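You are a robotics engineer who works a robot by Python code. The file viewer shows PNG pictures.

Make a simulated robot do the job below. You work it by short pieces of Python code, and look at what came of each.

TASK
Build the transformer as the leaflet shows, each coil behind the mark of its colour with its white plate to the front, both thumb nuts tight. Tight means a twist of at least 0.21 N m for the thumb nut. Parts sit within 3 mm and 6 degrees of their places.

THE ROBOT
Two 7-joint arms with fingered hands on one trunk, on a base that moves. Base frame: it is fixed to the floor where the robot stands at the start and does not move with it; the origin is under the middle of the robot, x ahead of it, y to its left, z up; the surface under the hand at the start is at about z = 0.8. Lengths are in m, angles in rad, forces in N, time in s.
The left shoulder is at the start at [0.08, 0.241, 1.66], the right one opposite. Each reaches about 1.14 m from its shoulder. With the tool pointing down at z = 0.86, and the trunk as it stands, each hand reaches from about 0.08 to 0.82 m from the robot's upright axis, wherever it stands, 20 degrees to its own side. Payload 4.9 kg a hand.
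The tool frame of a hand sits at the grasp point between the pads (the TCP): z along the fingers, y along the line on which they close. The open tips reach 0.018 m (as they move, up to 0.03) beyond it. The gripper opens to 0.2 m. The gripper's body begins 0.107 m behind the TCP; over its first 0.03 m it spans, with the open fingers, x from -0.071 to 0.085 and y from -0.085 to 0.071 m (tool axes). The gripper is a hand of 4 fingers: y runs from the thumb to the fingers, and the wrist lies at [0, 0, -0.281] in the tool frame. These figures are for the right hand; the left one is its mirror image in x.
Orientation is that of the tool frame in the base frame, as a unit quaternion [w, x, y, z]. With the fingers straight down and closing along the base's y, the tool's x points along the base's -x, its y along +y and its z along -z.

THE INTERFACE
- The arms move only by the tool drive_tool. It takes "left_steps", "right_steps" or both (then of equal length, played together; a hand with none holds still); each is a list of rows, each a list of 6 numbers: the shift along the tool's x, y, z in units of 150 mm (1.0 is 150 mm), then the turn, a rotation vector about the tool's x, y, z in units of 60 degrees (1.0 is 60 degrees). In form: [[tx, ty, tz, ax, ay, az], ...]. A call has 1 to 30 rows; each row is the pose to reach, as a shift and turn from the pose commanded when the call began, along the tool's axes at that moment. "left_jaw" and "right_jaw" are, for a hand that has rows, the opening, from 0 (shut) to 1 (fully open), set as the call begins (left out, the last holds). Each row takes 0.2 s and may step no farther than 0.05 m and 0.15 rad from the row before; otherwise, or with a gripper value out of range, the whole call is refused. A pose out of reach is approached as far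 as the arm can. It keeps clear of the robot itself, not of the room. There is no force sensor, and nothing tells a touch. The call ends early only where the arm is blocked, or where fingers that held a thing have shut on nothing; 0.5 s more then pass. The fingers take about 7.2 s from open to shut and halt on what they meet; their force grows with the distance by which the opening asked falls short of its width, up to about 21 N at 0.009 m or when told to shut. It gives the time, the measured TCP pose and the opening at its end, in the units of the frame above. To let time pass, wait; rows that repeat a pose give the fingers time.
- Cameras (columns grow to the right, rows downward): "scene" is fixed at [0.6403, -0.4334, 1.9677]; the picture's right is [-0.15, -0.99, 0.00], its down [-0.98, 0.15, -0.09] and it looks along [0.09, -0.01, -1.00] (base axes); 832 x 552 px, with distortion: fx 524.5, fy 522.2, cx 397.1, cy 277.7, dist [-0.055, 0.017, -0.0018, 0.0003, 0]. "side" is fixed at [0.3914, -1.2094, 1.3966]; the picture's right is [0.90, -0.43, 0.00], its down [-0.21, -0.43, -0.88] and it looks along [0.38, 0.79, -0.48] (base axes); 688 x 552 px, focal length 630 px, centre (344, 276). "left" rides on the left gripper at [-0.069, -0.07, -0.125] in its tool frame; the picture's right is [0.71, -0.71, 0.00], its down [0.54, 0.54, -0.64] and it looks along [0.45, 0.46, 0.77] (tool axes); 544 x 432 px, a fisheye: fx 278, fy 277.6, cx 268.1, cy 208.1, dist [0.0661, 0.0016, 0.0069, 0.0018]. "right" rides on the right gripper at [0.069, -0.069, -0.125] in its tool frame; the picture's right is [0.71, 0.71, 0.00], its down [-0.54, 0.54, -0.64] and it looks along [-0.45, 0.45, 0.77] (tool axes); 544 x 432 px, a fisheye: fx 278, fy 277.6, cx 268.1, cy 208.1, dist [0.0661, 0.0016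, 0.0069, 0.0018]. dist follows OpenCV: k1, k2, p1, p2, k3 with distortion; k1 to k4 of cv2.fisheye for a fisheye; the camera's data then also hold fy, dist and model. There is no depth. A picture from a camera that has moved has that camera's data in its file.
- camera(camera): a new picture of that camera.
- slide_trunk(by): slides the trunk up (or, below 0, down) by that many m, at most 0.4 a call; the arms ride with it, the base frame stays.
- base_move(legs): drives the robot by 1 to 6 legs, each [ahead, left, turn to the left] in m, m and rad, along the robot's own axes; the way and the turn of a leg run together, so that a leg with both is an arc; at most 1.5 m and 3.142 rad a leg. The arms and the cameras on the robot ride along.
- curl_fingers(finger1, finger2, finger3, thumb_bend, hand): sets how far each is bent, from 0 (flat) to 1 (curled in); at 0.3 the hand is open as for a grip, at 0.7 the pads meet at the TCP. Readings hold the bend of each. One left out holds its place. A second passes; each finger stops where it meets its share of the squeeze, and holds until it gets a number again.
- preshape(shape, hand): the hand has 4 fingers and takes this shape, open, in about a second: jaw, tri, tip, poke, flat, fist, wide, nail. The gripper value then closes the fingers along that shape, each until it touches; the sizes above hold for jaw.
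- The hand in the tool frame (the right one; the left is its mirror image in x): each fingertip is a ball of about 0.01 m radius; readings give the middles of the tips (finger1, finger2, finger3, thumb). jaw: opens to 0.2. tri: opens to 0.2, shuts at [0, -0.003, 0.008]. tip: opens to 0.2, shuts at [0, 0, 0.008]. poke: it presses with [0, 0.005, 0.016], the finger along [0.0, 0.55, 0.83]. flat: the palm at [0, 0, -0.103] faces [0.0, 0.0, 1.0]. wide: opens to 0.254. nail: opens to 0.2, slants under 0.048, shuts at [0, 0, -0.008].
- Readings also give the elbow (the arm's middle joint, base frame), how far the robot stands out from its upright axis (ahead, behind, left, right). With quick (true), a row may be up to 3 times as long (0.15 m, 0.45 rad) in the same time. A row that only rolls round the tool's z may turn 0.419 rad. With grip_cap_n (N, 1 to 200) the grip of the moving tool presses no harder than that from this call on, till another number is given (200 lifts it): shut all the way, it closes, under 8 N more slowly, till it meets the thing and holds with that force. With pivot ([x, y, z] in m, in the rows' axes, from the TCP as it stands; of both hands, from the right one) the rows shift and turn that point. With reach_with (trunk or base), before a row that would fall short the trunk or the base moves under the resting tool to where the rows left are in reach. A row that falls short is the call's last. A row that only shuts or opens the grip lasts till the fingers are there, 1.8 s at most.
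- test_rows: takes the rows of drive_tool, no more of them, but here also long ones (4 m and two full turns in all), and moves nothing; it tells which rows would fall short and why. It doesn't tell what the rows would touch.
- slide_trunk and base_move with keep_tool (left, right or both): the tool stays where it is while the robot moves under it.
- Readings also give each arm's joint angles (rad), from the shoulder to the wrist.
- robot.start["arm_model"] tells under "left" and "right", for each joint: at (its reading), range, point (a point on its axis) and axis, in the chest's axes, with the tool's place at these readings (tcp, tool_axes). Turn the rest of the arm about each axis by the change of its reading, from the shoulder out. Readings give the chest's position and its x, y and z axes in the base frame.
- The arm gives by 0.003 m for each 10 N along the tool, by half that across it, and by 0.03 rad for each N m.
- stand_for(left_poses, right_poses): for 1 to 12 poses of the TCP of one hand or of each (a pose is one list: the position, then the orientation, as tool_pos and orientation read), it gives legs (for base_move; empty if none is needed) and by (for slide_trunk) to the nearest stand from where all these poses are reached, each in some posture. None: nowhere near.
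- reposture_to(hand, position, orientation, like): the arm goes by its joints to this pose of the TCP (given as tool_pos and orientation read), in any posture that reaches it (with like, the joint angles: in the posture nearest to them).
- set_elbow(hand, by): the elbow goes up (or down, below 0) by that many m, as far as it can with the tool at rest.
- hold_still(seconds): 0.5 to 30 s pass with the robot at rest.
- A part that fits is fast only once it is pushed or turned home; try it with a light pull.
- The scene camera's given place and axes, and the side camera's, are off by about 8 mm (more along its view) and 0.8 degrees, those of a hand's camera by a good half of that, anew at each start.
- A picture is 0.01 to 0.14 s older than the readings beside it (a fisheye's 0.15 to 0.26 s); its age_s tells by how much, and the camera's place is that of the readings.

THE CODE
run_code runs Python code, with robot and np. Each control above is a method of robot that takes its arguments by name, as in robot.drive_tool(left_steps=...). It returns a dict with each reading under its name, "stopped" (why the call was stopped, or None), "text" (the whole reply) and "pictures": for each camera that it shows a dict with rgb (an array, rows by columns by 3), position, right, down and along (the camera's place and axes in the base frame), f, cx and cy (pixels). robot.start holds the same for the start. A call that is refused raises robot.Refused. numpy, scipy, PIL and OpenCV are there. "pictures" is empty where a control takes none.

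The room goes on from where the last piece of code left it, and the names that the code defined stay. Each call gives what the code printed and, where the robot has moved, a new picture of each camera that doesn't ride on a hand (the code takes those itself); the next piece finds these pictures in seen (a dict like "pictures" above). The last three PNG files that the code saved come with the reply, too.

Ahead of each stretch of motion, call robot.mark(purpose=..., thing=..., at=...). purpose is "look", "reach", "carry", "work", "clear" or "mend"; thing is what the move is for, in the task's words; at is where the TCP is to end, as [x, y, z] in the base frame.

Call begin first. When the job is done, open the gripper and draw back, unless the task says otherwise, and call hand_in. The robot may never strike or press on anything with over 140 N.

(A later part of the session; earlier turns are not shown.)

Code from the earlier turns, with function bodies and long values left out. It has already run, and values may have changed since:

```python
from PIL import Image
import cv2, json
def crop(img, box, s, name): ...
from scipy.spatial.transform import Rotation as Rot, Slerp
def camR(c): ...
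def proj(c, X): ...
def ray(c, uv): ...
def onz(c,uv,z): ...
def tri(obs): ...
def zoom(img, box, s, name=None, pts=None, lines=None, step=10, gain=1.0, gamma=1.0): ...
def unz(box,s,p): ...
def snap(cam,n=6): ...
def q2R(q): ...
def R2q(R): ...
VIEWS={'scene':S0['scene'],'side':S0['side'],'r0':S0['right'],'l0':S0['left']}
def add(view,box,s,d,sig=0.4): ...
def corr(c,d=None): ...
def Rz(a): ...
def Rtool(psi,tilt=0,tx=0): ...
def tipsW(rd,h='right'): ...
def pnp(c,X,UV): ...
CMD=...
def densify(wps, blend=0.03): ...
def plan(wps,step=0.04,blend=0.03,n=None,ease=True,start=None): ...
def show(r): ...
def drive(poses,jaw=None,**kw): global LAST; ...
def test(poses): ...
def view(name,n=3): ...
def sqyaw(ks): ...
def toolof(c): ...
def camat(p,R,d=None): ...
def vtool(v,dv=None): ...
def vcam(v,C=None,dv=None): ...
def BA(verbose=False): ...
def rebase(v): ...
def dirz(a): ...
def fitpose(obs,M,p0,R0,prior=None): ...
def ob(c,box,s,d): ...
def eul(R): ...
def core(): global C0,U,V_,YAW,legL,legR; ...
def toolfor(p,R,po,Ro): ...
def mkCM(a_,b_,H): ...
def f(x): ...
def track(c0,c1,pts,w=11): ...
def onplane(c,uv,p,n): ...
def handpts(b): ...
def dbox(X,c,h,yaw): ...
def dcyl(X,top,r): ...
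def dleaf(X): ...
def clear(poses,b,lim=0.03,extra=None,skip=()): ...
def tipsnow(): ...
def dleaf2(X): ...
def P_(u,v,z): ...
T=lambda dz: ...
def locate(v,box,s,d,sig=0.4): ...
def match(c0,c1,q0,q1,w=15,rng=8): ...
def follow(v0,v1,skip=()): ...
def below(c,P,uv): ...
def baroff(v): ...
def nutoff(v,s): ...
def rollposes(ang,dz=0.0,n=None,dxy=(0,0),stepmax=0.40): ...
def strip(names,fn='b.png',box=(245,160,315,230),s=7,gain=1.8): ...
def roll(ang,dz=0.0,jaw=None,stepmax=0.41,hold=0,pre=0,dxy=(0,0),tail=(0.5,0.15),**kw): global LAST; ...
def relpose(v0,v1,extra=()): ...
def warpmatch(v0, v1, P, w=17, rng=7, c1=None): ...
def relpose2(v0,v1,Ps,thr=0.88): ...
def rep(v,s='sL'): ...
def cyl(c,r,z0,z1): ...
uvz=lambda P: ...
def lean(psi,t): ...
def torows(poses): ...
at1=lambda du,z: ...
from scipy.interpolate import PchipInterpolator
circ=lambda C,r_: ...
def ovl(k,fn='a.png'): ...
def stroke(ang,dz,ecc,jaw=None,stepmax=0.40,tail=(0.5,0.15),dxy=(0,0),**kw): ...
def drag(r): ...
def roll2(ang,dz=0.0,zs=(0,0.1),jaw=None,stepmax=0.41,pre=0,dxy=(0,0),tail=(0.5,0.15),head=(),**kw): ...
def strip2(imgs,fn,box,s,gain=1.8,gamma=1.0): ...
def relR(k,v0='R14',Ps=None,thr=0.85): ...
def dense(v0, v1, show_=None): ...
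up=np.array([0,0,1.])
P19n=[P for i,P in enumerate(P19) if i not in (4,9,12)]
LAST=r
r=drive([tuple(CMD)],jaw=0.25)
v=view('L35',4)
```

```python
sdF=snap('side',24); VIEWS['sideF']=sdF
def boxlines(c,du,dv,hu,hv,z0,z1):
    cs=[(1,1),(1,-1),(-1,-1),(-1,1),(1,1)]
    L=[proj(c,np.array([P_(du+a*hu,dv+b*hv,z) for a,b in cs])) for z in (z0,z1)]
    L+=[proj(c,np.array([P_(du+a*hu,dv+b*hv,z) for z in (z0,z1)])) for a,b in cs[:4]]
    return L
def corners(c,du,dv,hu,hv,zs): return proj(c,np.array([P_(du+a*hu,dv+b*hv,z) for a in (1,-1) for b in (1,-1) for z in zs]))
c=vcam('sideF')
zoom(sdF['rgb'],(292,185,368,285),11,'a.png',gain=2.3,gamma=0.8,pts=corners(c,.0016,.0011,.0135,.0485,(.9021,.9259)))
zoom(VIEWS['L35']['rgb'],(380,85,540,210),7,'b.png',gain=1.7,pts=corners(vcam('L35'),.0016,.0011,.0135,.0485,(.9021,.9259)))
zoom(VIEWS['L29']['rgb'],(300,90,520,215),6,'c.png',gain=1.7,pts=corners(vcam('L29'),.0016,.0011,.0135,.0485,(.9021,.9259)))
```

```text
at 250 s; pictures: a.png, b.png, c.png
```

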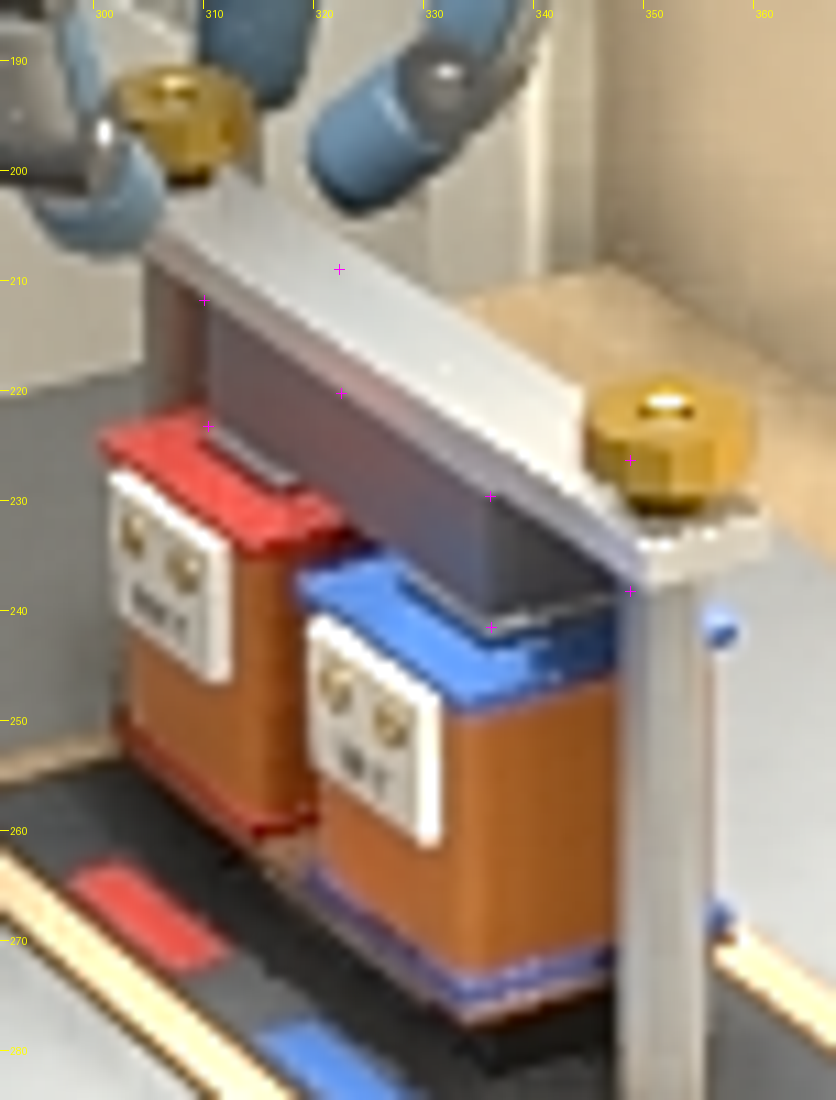

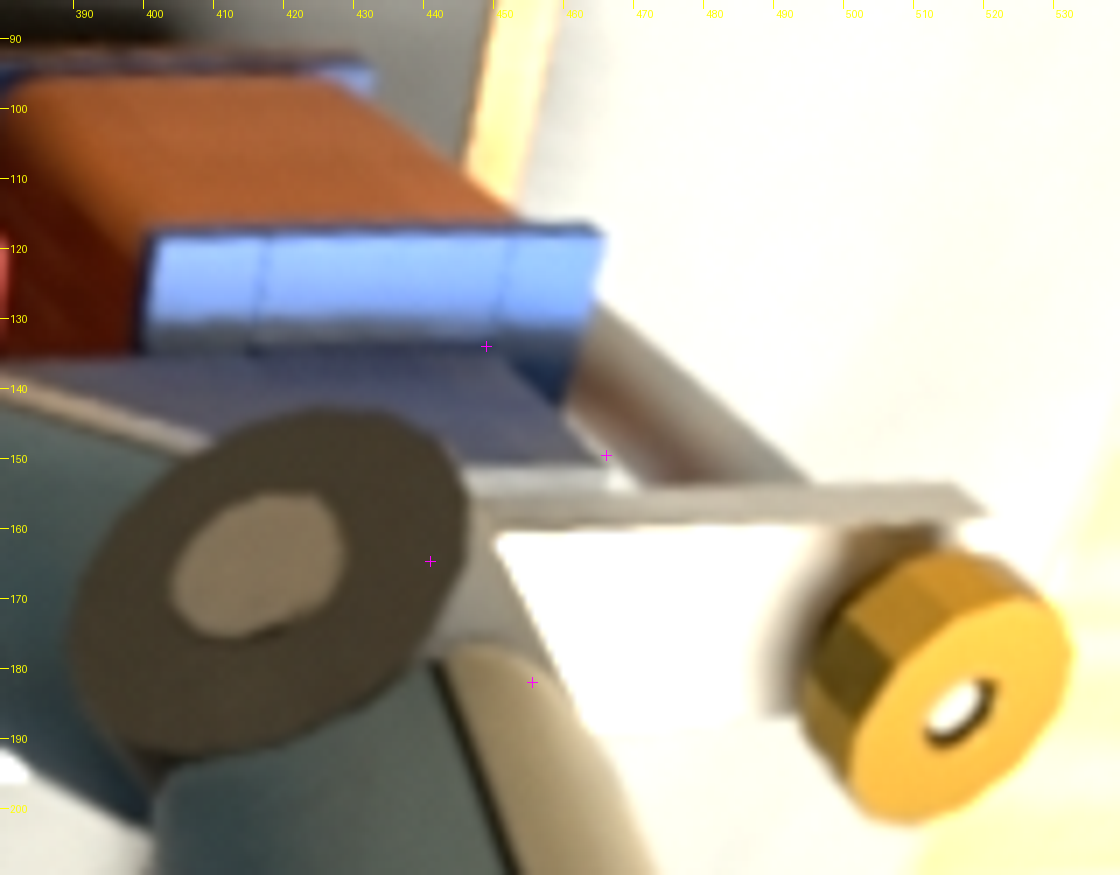

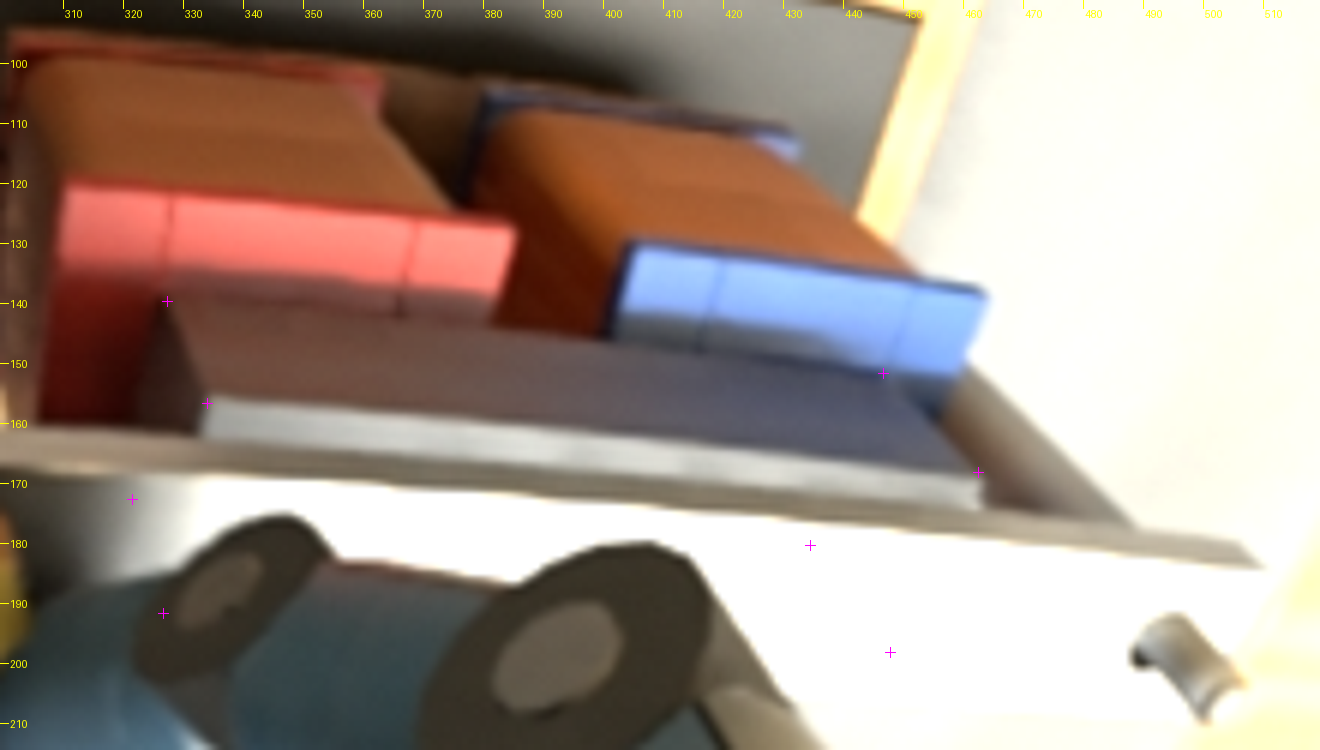

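```python
rebase('L35')
p0,R0=CMD
end=P_(-0.17,0.05,1.04)
tk=np.array([0,2,3.5,7,11,12])
Pk=np.array([p0,p0+.022*up,p0+.034*up-.015*U,P_(-0.09,0.068,1.015),end+0.004*U,end])
pp=PchipInterpolator(tk,Pk)
path=[(pp(i),R0) for i in range(1,13)]
m=clear(path,[.6]*4,lim=0.04); clear(path[3:],[.45]*4,lim=0.04)
tr=robot.test_rows(right_steps=torows(path))['text']; print(tr)
if 'every row is in reach' in tr:
    robot.mark(purpose='clear',thing='transformer',at=[float(x) for x in end])
    r=drive(path,jaw=0.6)
```

```text
rebase [-3.   2.   0.4] [ 0.7 -5.5  5. ]
{'shelf': (38.8, 'wrist', 1), 'postL': (22.0, 'f3', 0), 'yoke': (23.2, 'f1', 0), 'bar': (15.2, 'f1', 0), 'nutL': (11.6, 'f3', 0)}
{'bar': (34.9, 'f1', 0), 'nutL': (36.1, 'th', 1)}
right hand would fall short: row 10, 11, 12 (row 10: joint 6, 7 at its end (1 is at the shoulder); short by 0.011 m and 0.017 rad; another posture of the arm reaches the last pose; with reach_with the robot looks for a place from which the rows are in reach)
right fingertips at the last pose, as now bent (base frame): [[0.675, -0.201, 1.032], [0.627, -0.203, 1.033], [0.627, -0.154, 1.032], [0.676, -0.152, 1.032]]
at 250 s; pictures: scene, side
```

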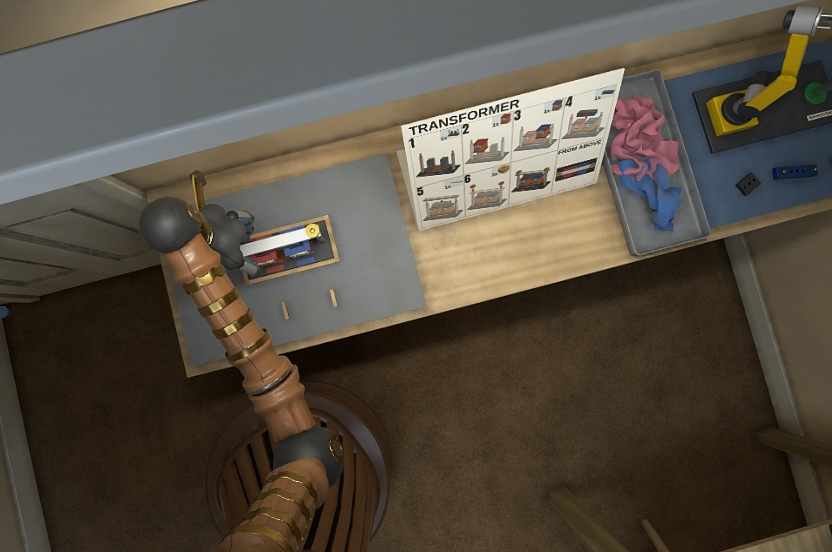

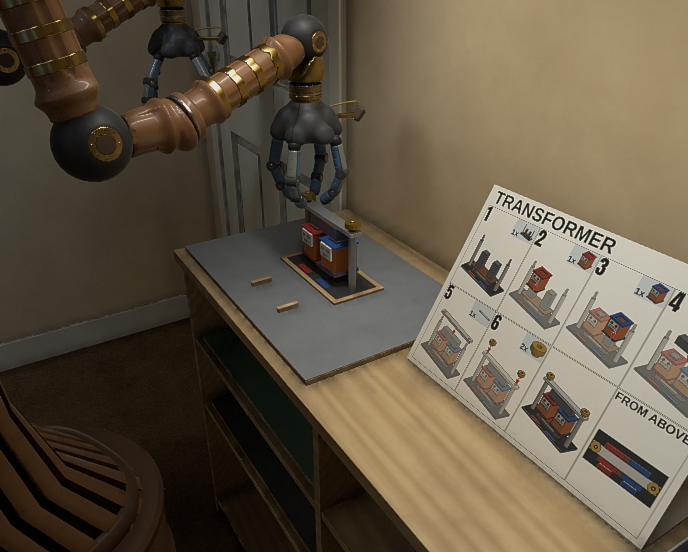

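```python
path=[(pp(i),Rot.from_rotvec(-np.radians(15)*V_*np.clip((i-2)/9.5,0,1)).as_matrix()@R0@Rot.from_rotvec([0,0,-np.radians(70)*np.clip((i-2)/9.5,0,1)]).as_matrix()) for i in range(1,13)]
m=clear(path,[.6]*4,lim=0.04); m2=clear(path[3:],[.45]*4,lim=0.04)
tr=robot.test_rows(right_steps=torows(path))['text']; print(tr)
if 'every row is in reach' in tr and min(m,m2)>0.008:
    robot.mark(purpose='clear',thing='transformer',at=[float(x) for x in end])
    r=drive(path,jaw=0.6)
    sdG=snap('side',16); scG=snap('scene',16)
    zoom(sdG['rgb'],(270,180,395,310),8,'a.png',gain=1.9,gamma=0.9)
    zoom(scG['rgb'],(215,205,345,295),8,'b.png',gain=1.3)
    dif=lambda a,b:np.abs(cv2.GaussianBlur(np.asarray(a,np.float32),(3,3),0)-cv2.GaussianBlur(np.asarray(b,np.float32),(3,3),0)).max(2)
    D=np.concatenate([dif(scG['rgb'],VIEWS['scene']['rgb']),dif(sdG['rgb'],VIEWS['side']['rgb'])],1)
    Image.fromarray(np.clip(D*5,0,255).astype(np.uint8)).save('c.png')
```

```text
{'shelf': (38.8, 'wrist', 1), 'postL': (22.0, 'f3', 0), 'yoke': (23.2, 'f1', 0), 'bar': (15.2, 'f1', 0), 'nutL': (11.6, 'f3', 0)}
{}
every row is in reach
right fingertips at the last pose, as now bent (base frame): [[0.683, -0.163, 1.041], [0.669, -0.208, 1.036], [0.624, -0.192, 1.024], [0.639, -0.146, 1.03]]
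t 253.3 stopped None pos [0.6501, -0.1756, 1.0417] err mm [-0.3  1.8  1.7] mrad [-3.3  4.  -0.5]
 w 0.1192 jaw [0.46, 0.46, 0.46, 0.46] [[0.069, -0.0003, 0.0077], [0.0004, 0.0687, 0.0078], [-0.069, -0.0007, 0.008], [0.0002, -0.0695, 0.0081]]
 q [-1.588, 0.684, 2.447, 2.512, -0.272, -1.719, 0.552] elbow [0.2395, 0.0287, 1.2076] chest [0.1632, -0.0307, 1.5747]
at 253 s; pictures: scene, side, a.png, b.png, c.png
```

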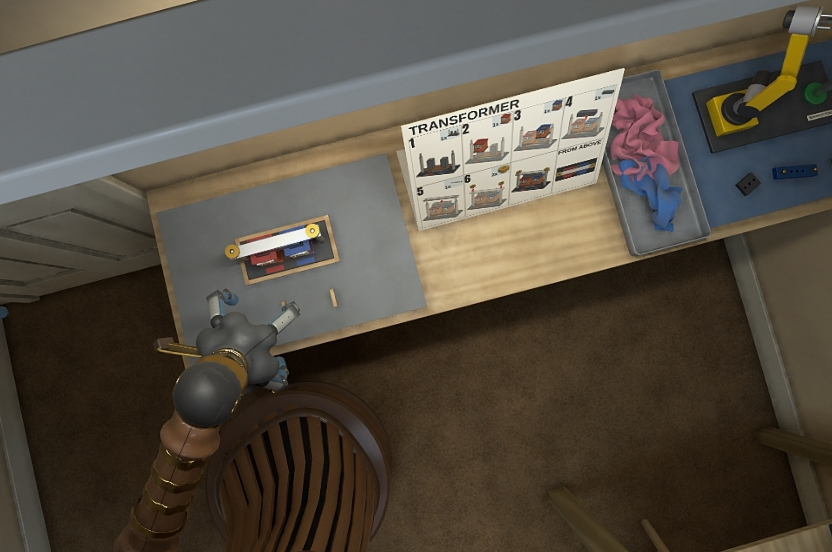

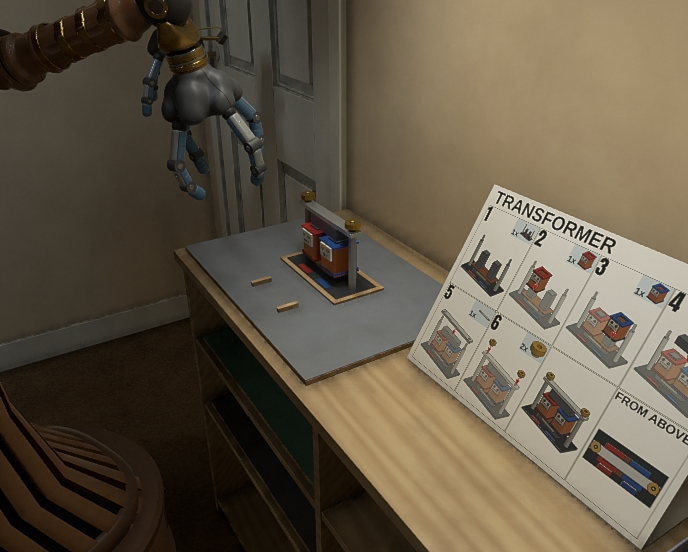

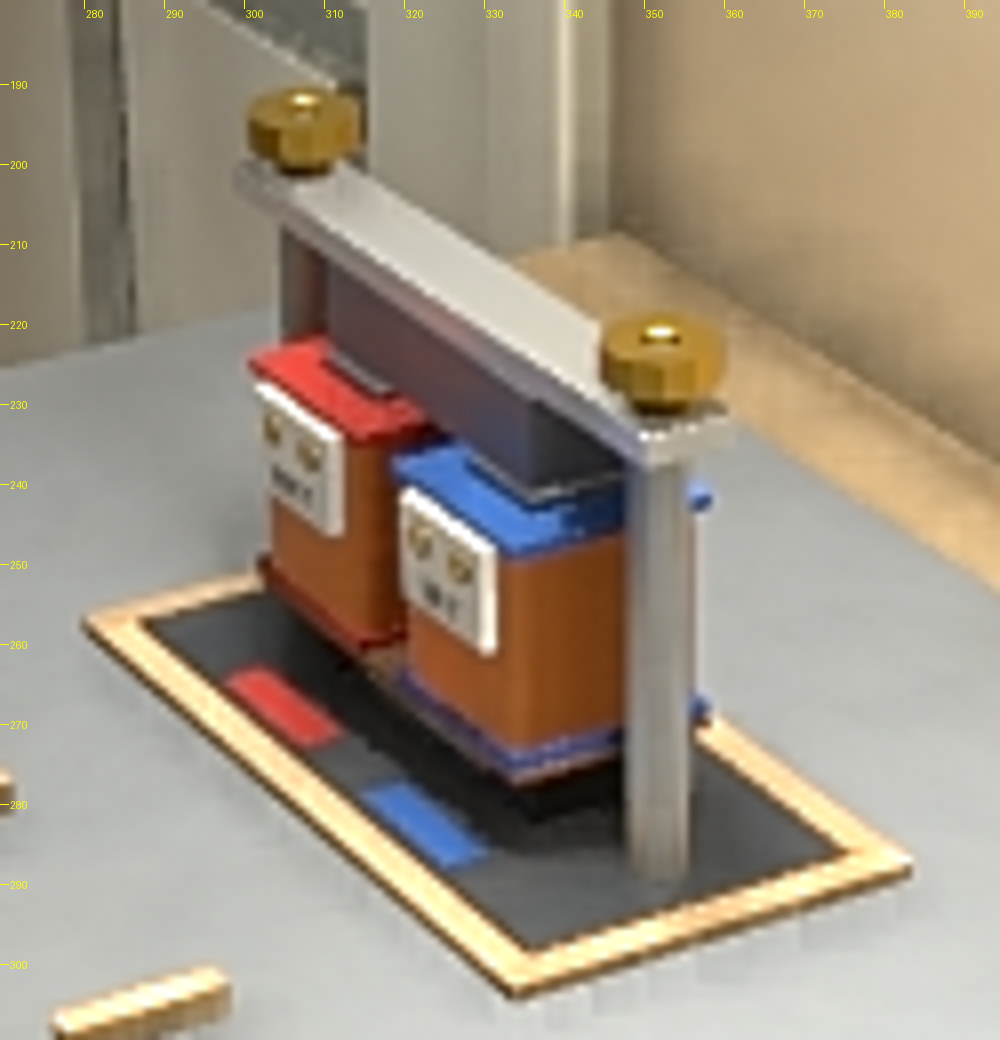

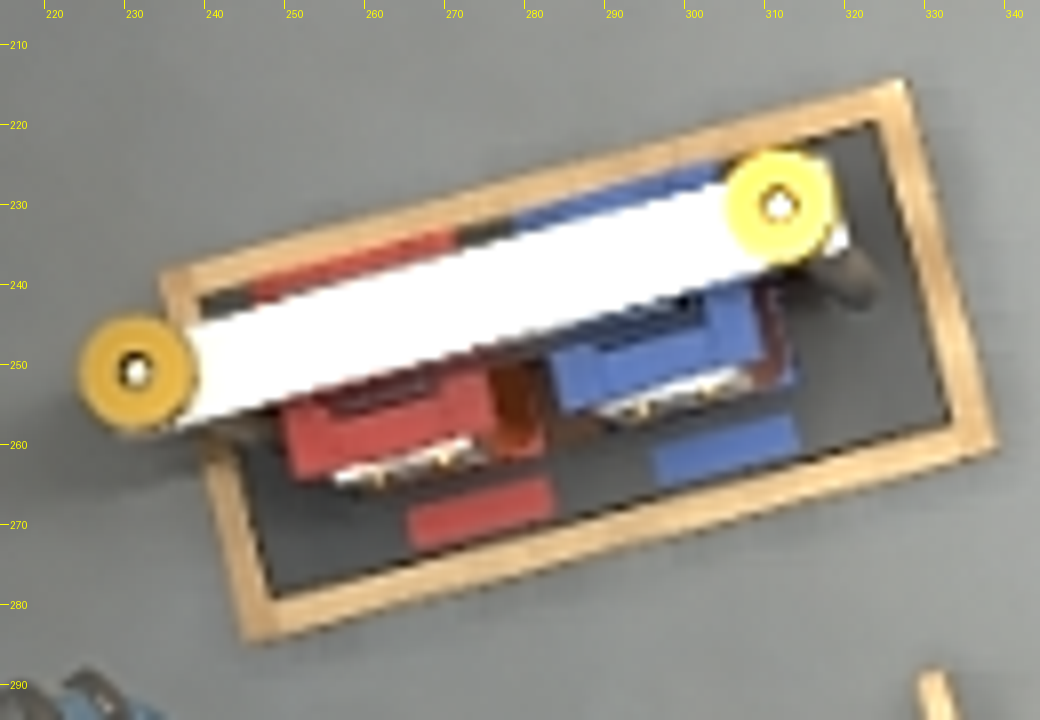

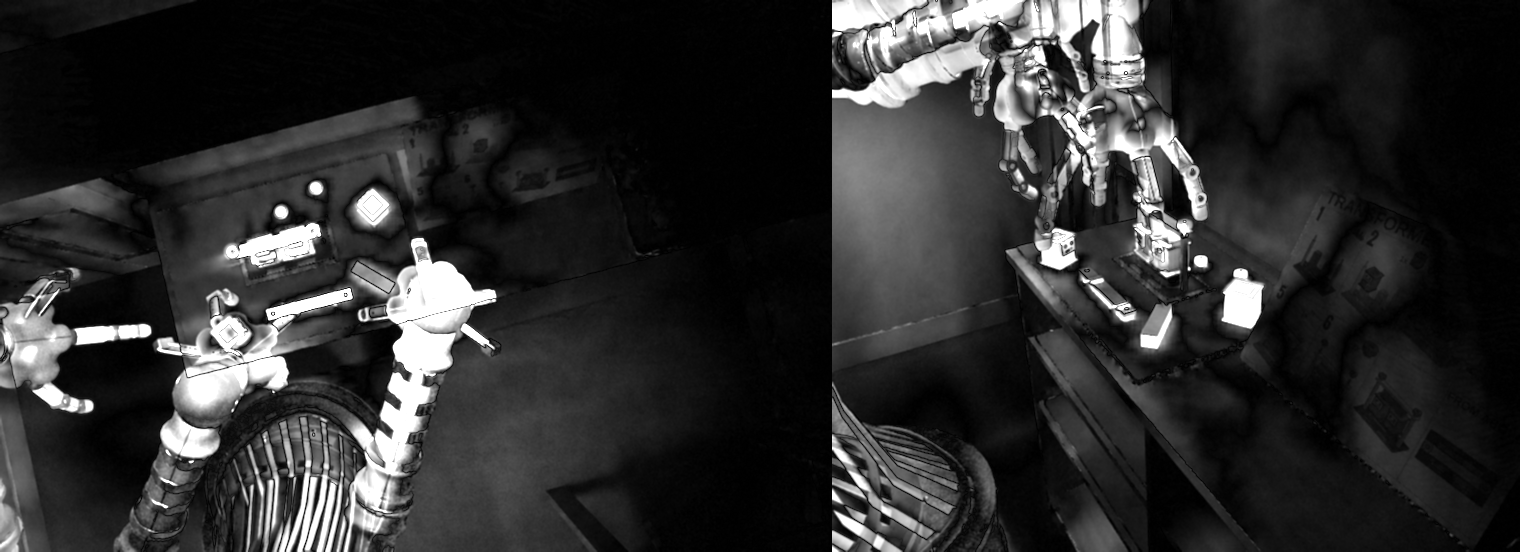

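```python
c=vcam('scene')
ring=lambda x,y,z,r_:proj(c,np.array([[x+r_*np.cos(a),y+r_*np.sin(a),z] for a in np.linspace(0,2*np.pi,60)]))
a=zoom(VIEWS['scene']['rgb'],(0,0,832,552),1,lines=[ring(0,0,.3,.3)],step=100); b=zoom(scG['rgb'],(0,0,832,552),1,lines=[ring(.161,-.034,.3,.3)],step=100)
W=Image.new('RGB',(1664,552)); W.paste(a,(0,0)); W.paste(b,(832,0)); W.save('a.png')
l=snap('left',3); rr=snap('right',3); strip2([l,rr],'b.png',(0,0,544,432),1,gain=1.5)
print(LAST['text'])
```

```text
clock: 253.3
left_tool_pos: [0.6966, 0.3894, 1.038]
left_orientation: [-0.001, -0.259, 0.966, 0.0]
left_width: 0.1998
left_shape: jaw
left_bend: [0.3, 0.3, 0.3, 0.3]
left_fingertips: [[-0.1098, -0.0002, 0.0082], [0.0003, 0.1104, 0.0078], [0.1099, -0.0002, 0.0082], [0.0007, -0.1104, 0.0077]]
left_joint angles: [-0.251, 0.419, 0.023, 1.588, -0.01, -2.007, 1.796]
left_elbow: [0.3199, 0.2732, 1.1818]
right_tool_pos: [0.6501, -0.1756, 1.0417]
right_orientation: [0.016, 0.967, 0.219, 0.127]
right_width: 0.1192
right_shape: jaw
right_bend: [0.46, 0.46, 0.46, 0.46]
right_fingertips: [[0.069, -0.0003, 0.0077], [0.0004, 0.0687, 0.0078], [-0.069, -0.0007, 0.008], [0.0002, -0.0695, 0.0081]]
right_joint angles: [-1.588, 0.684, 2.447, 2.512, -0.272, -1.719, 0.552]
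right_elbow: [0.2395, 0.0287, 1.2076]
right joints allow a turn about the tool's z of: [3.665, -3.665]
trunk travel left (down, up): [-0.593, 0.247]
robot x, y, heading: [0.1609, -0.0337, 0.52]
stands out: [0.799, 0.3, 0.336, 0.469]
chest position: [0.1632, -0.0307, 1.5747]
chest axes: [[0.866, 0.5, -0.0031], [-0.5, 0.866, -0.0001], [0.0026, 0.0017, 1.0]]
at 253 s; pictures: a.png, b.png
```

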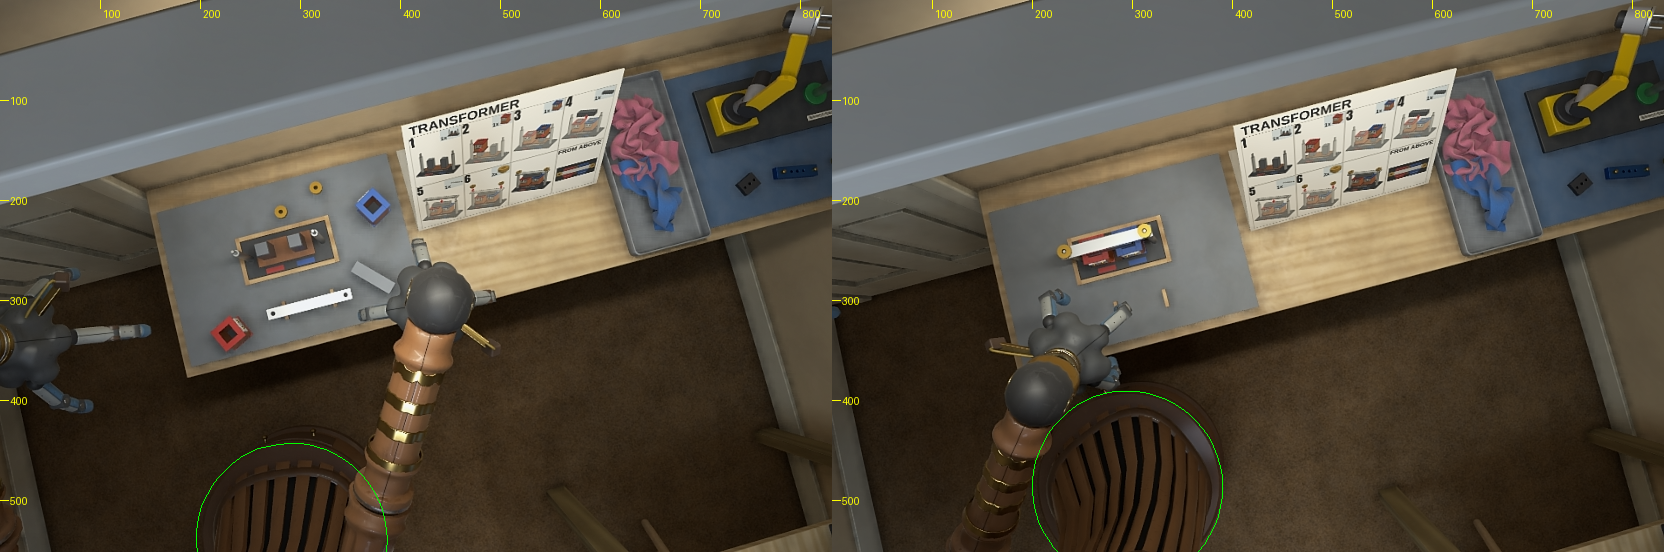

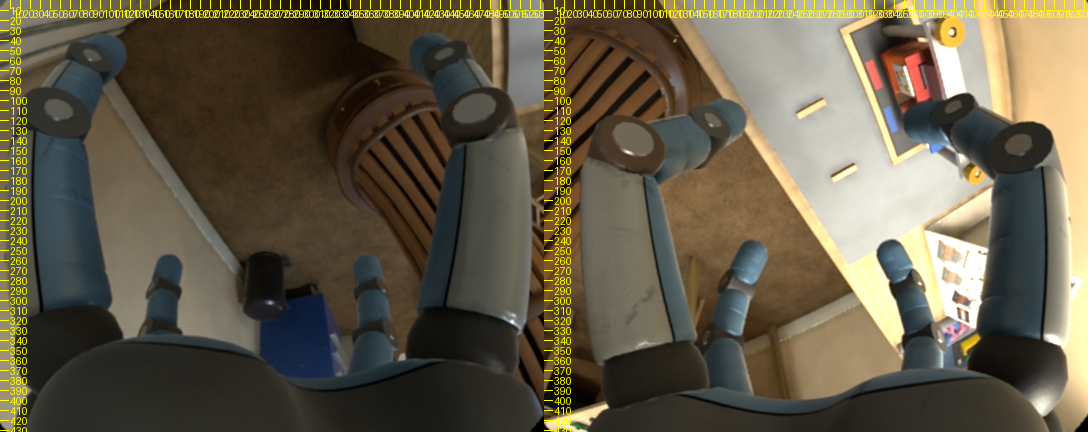

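Request:
hand_in()

```text
Handed in.
```

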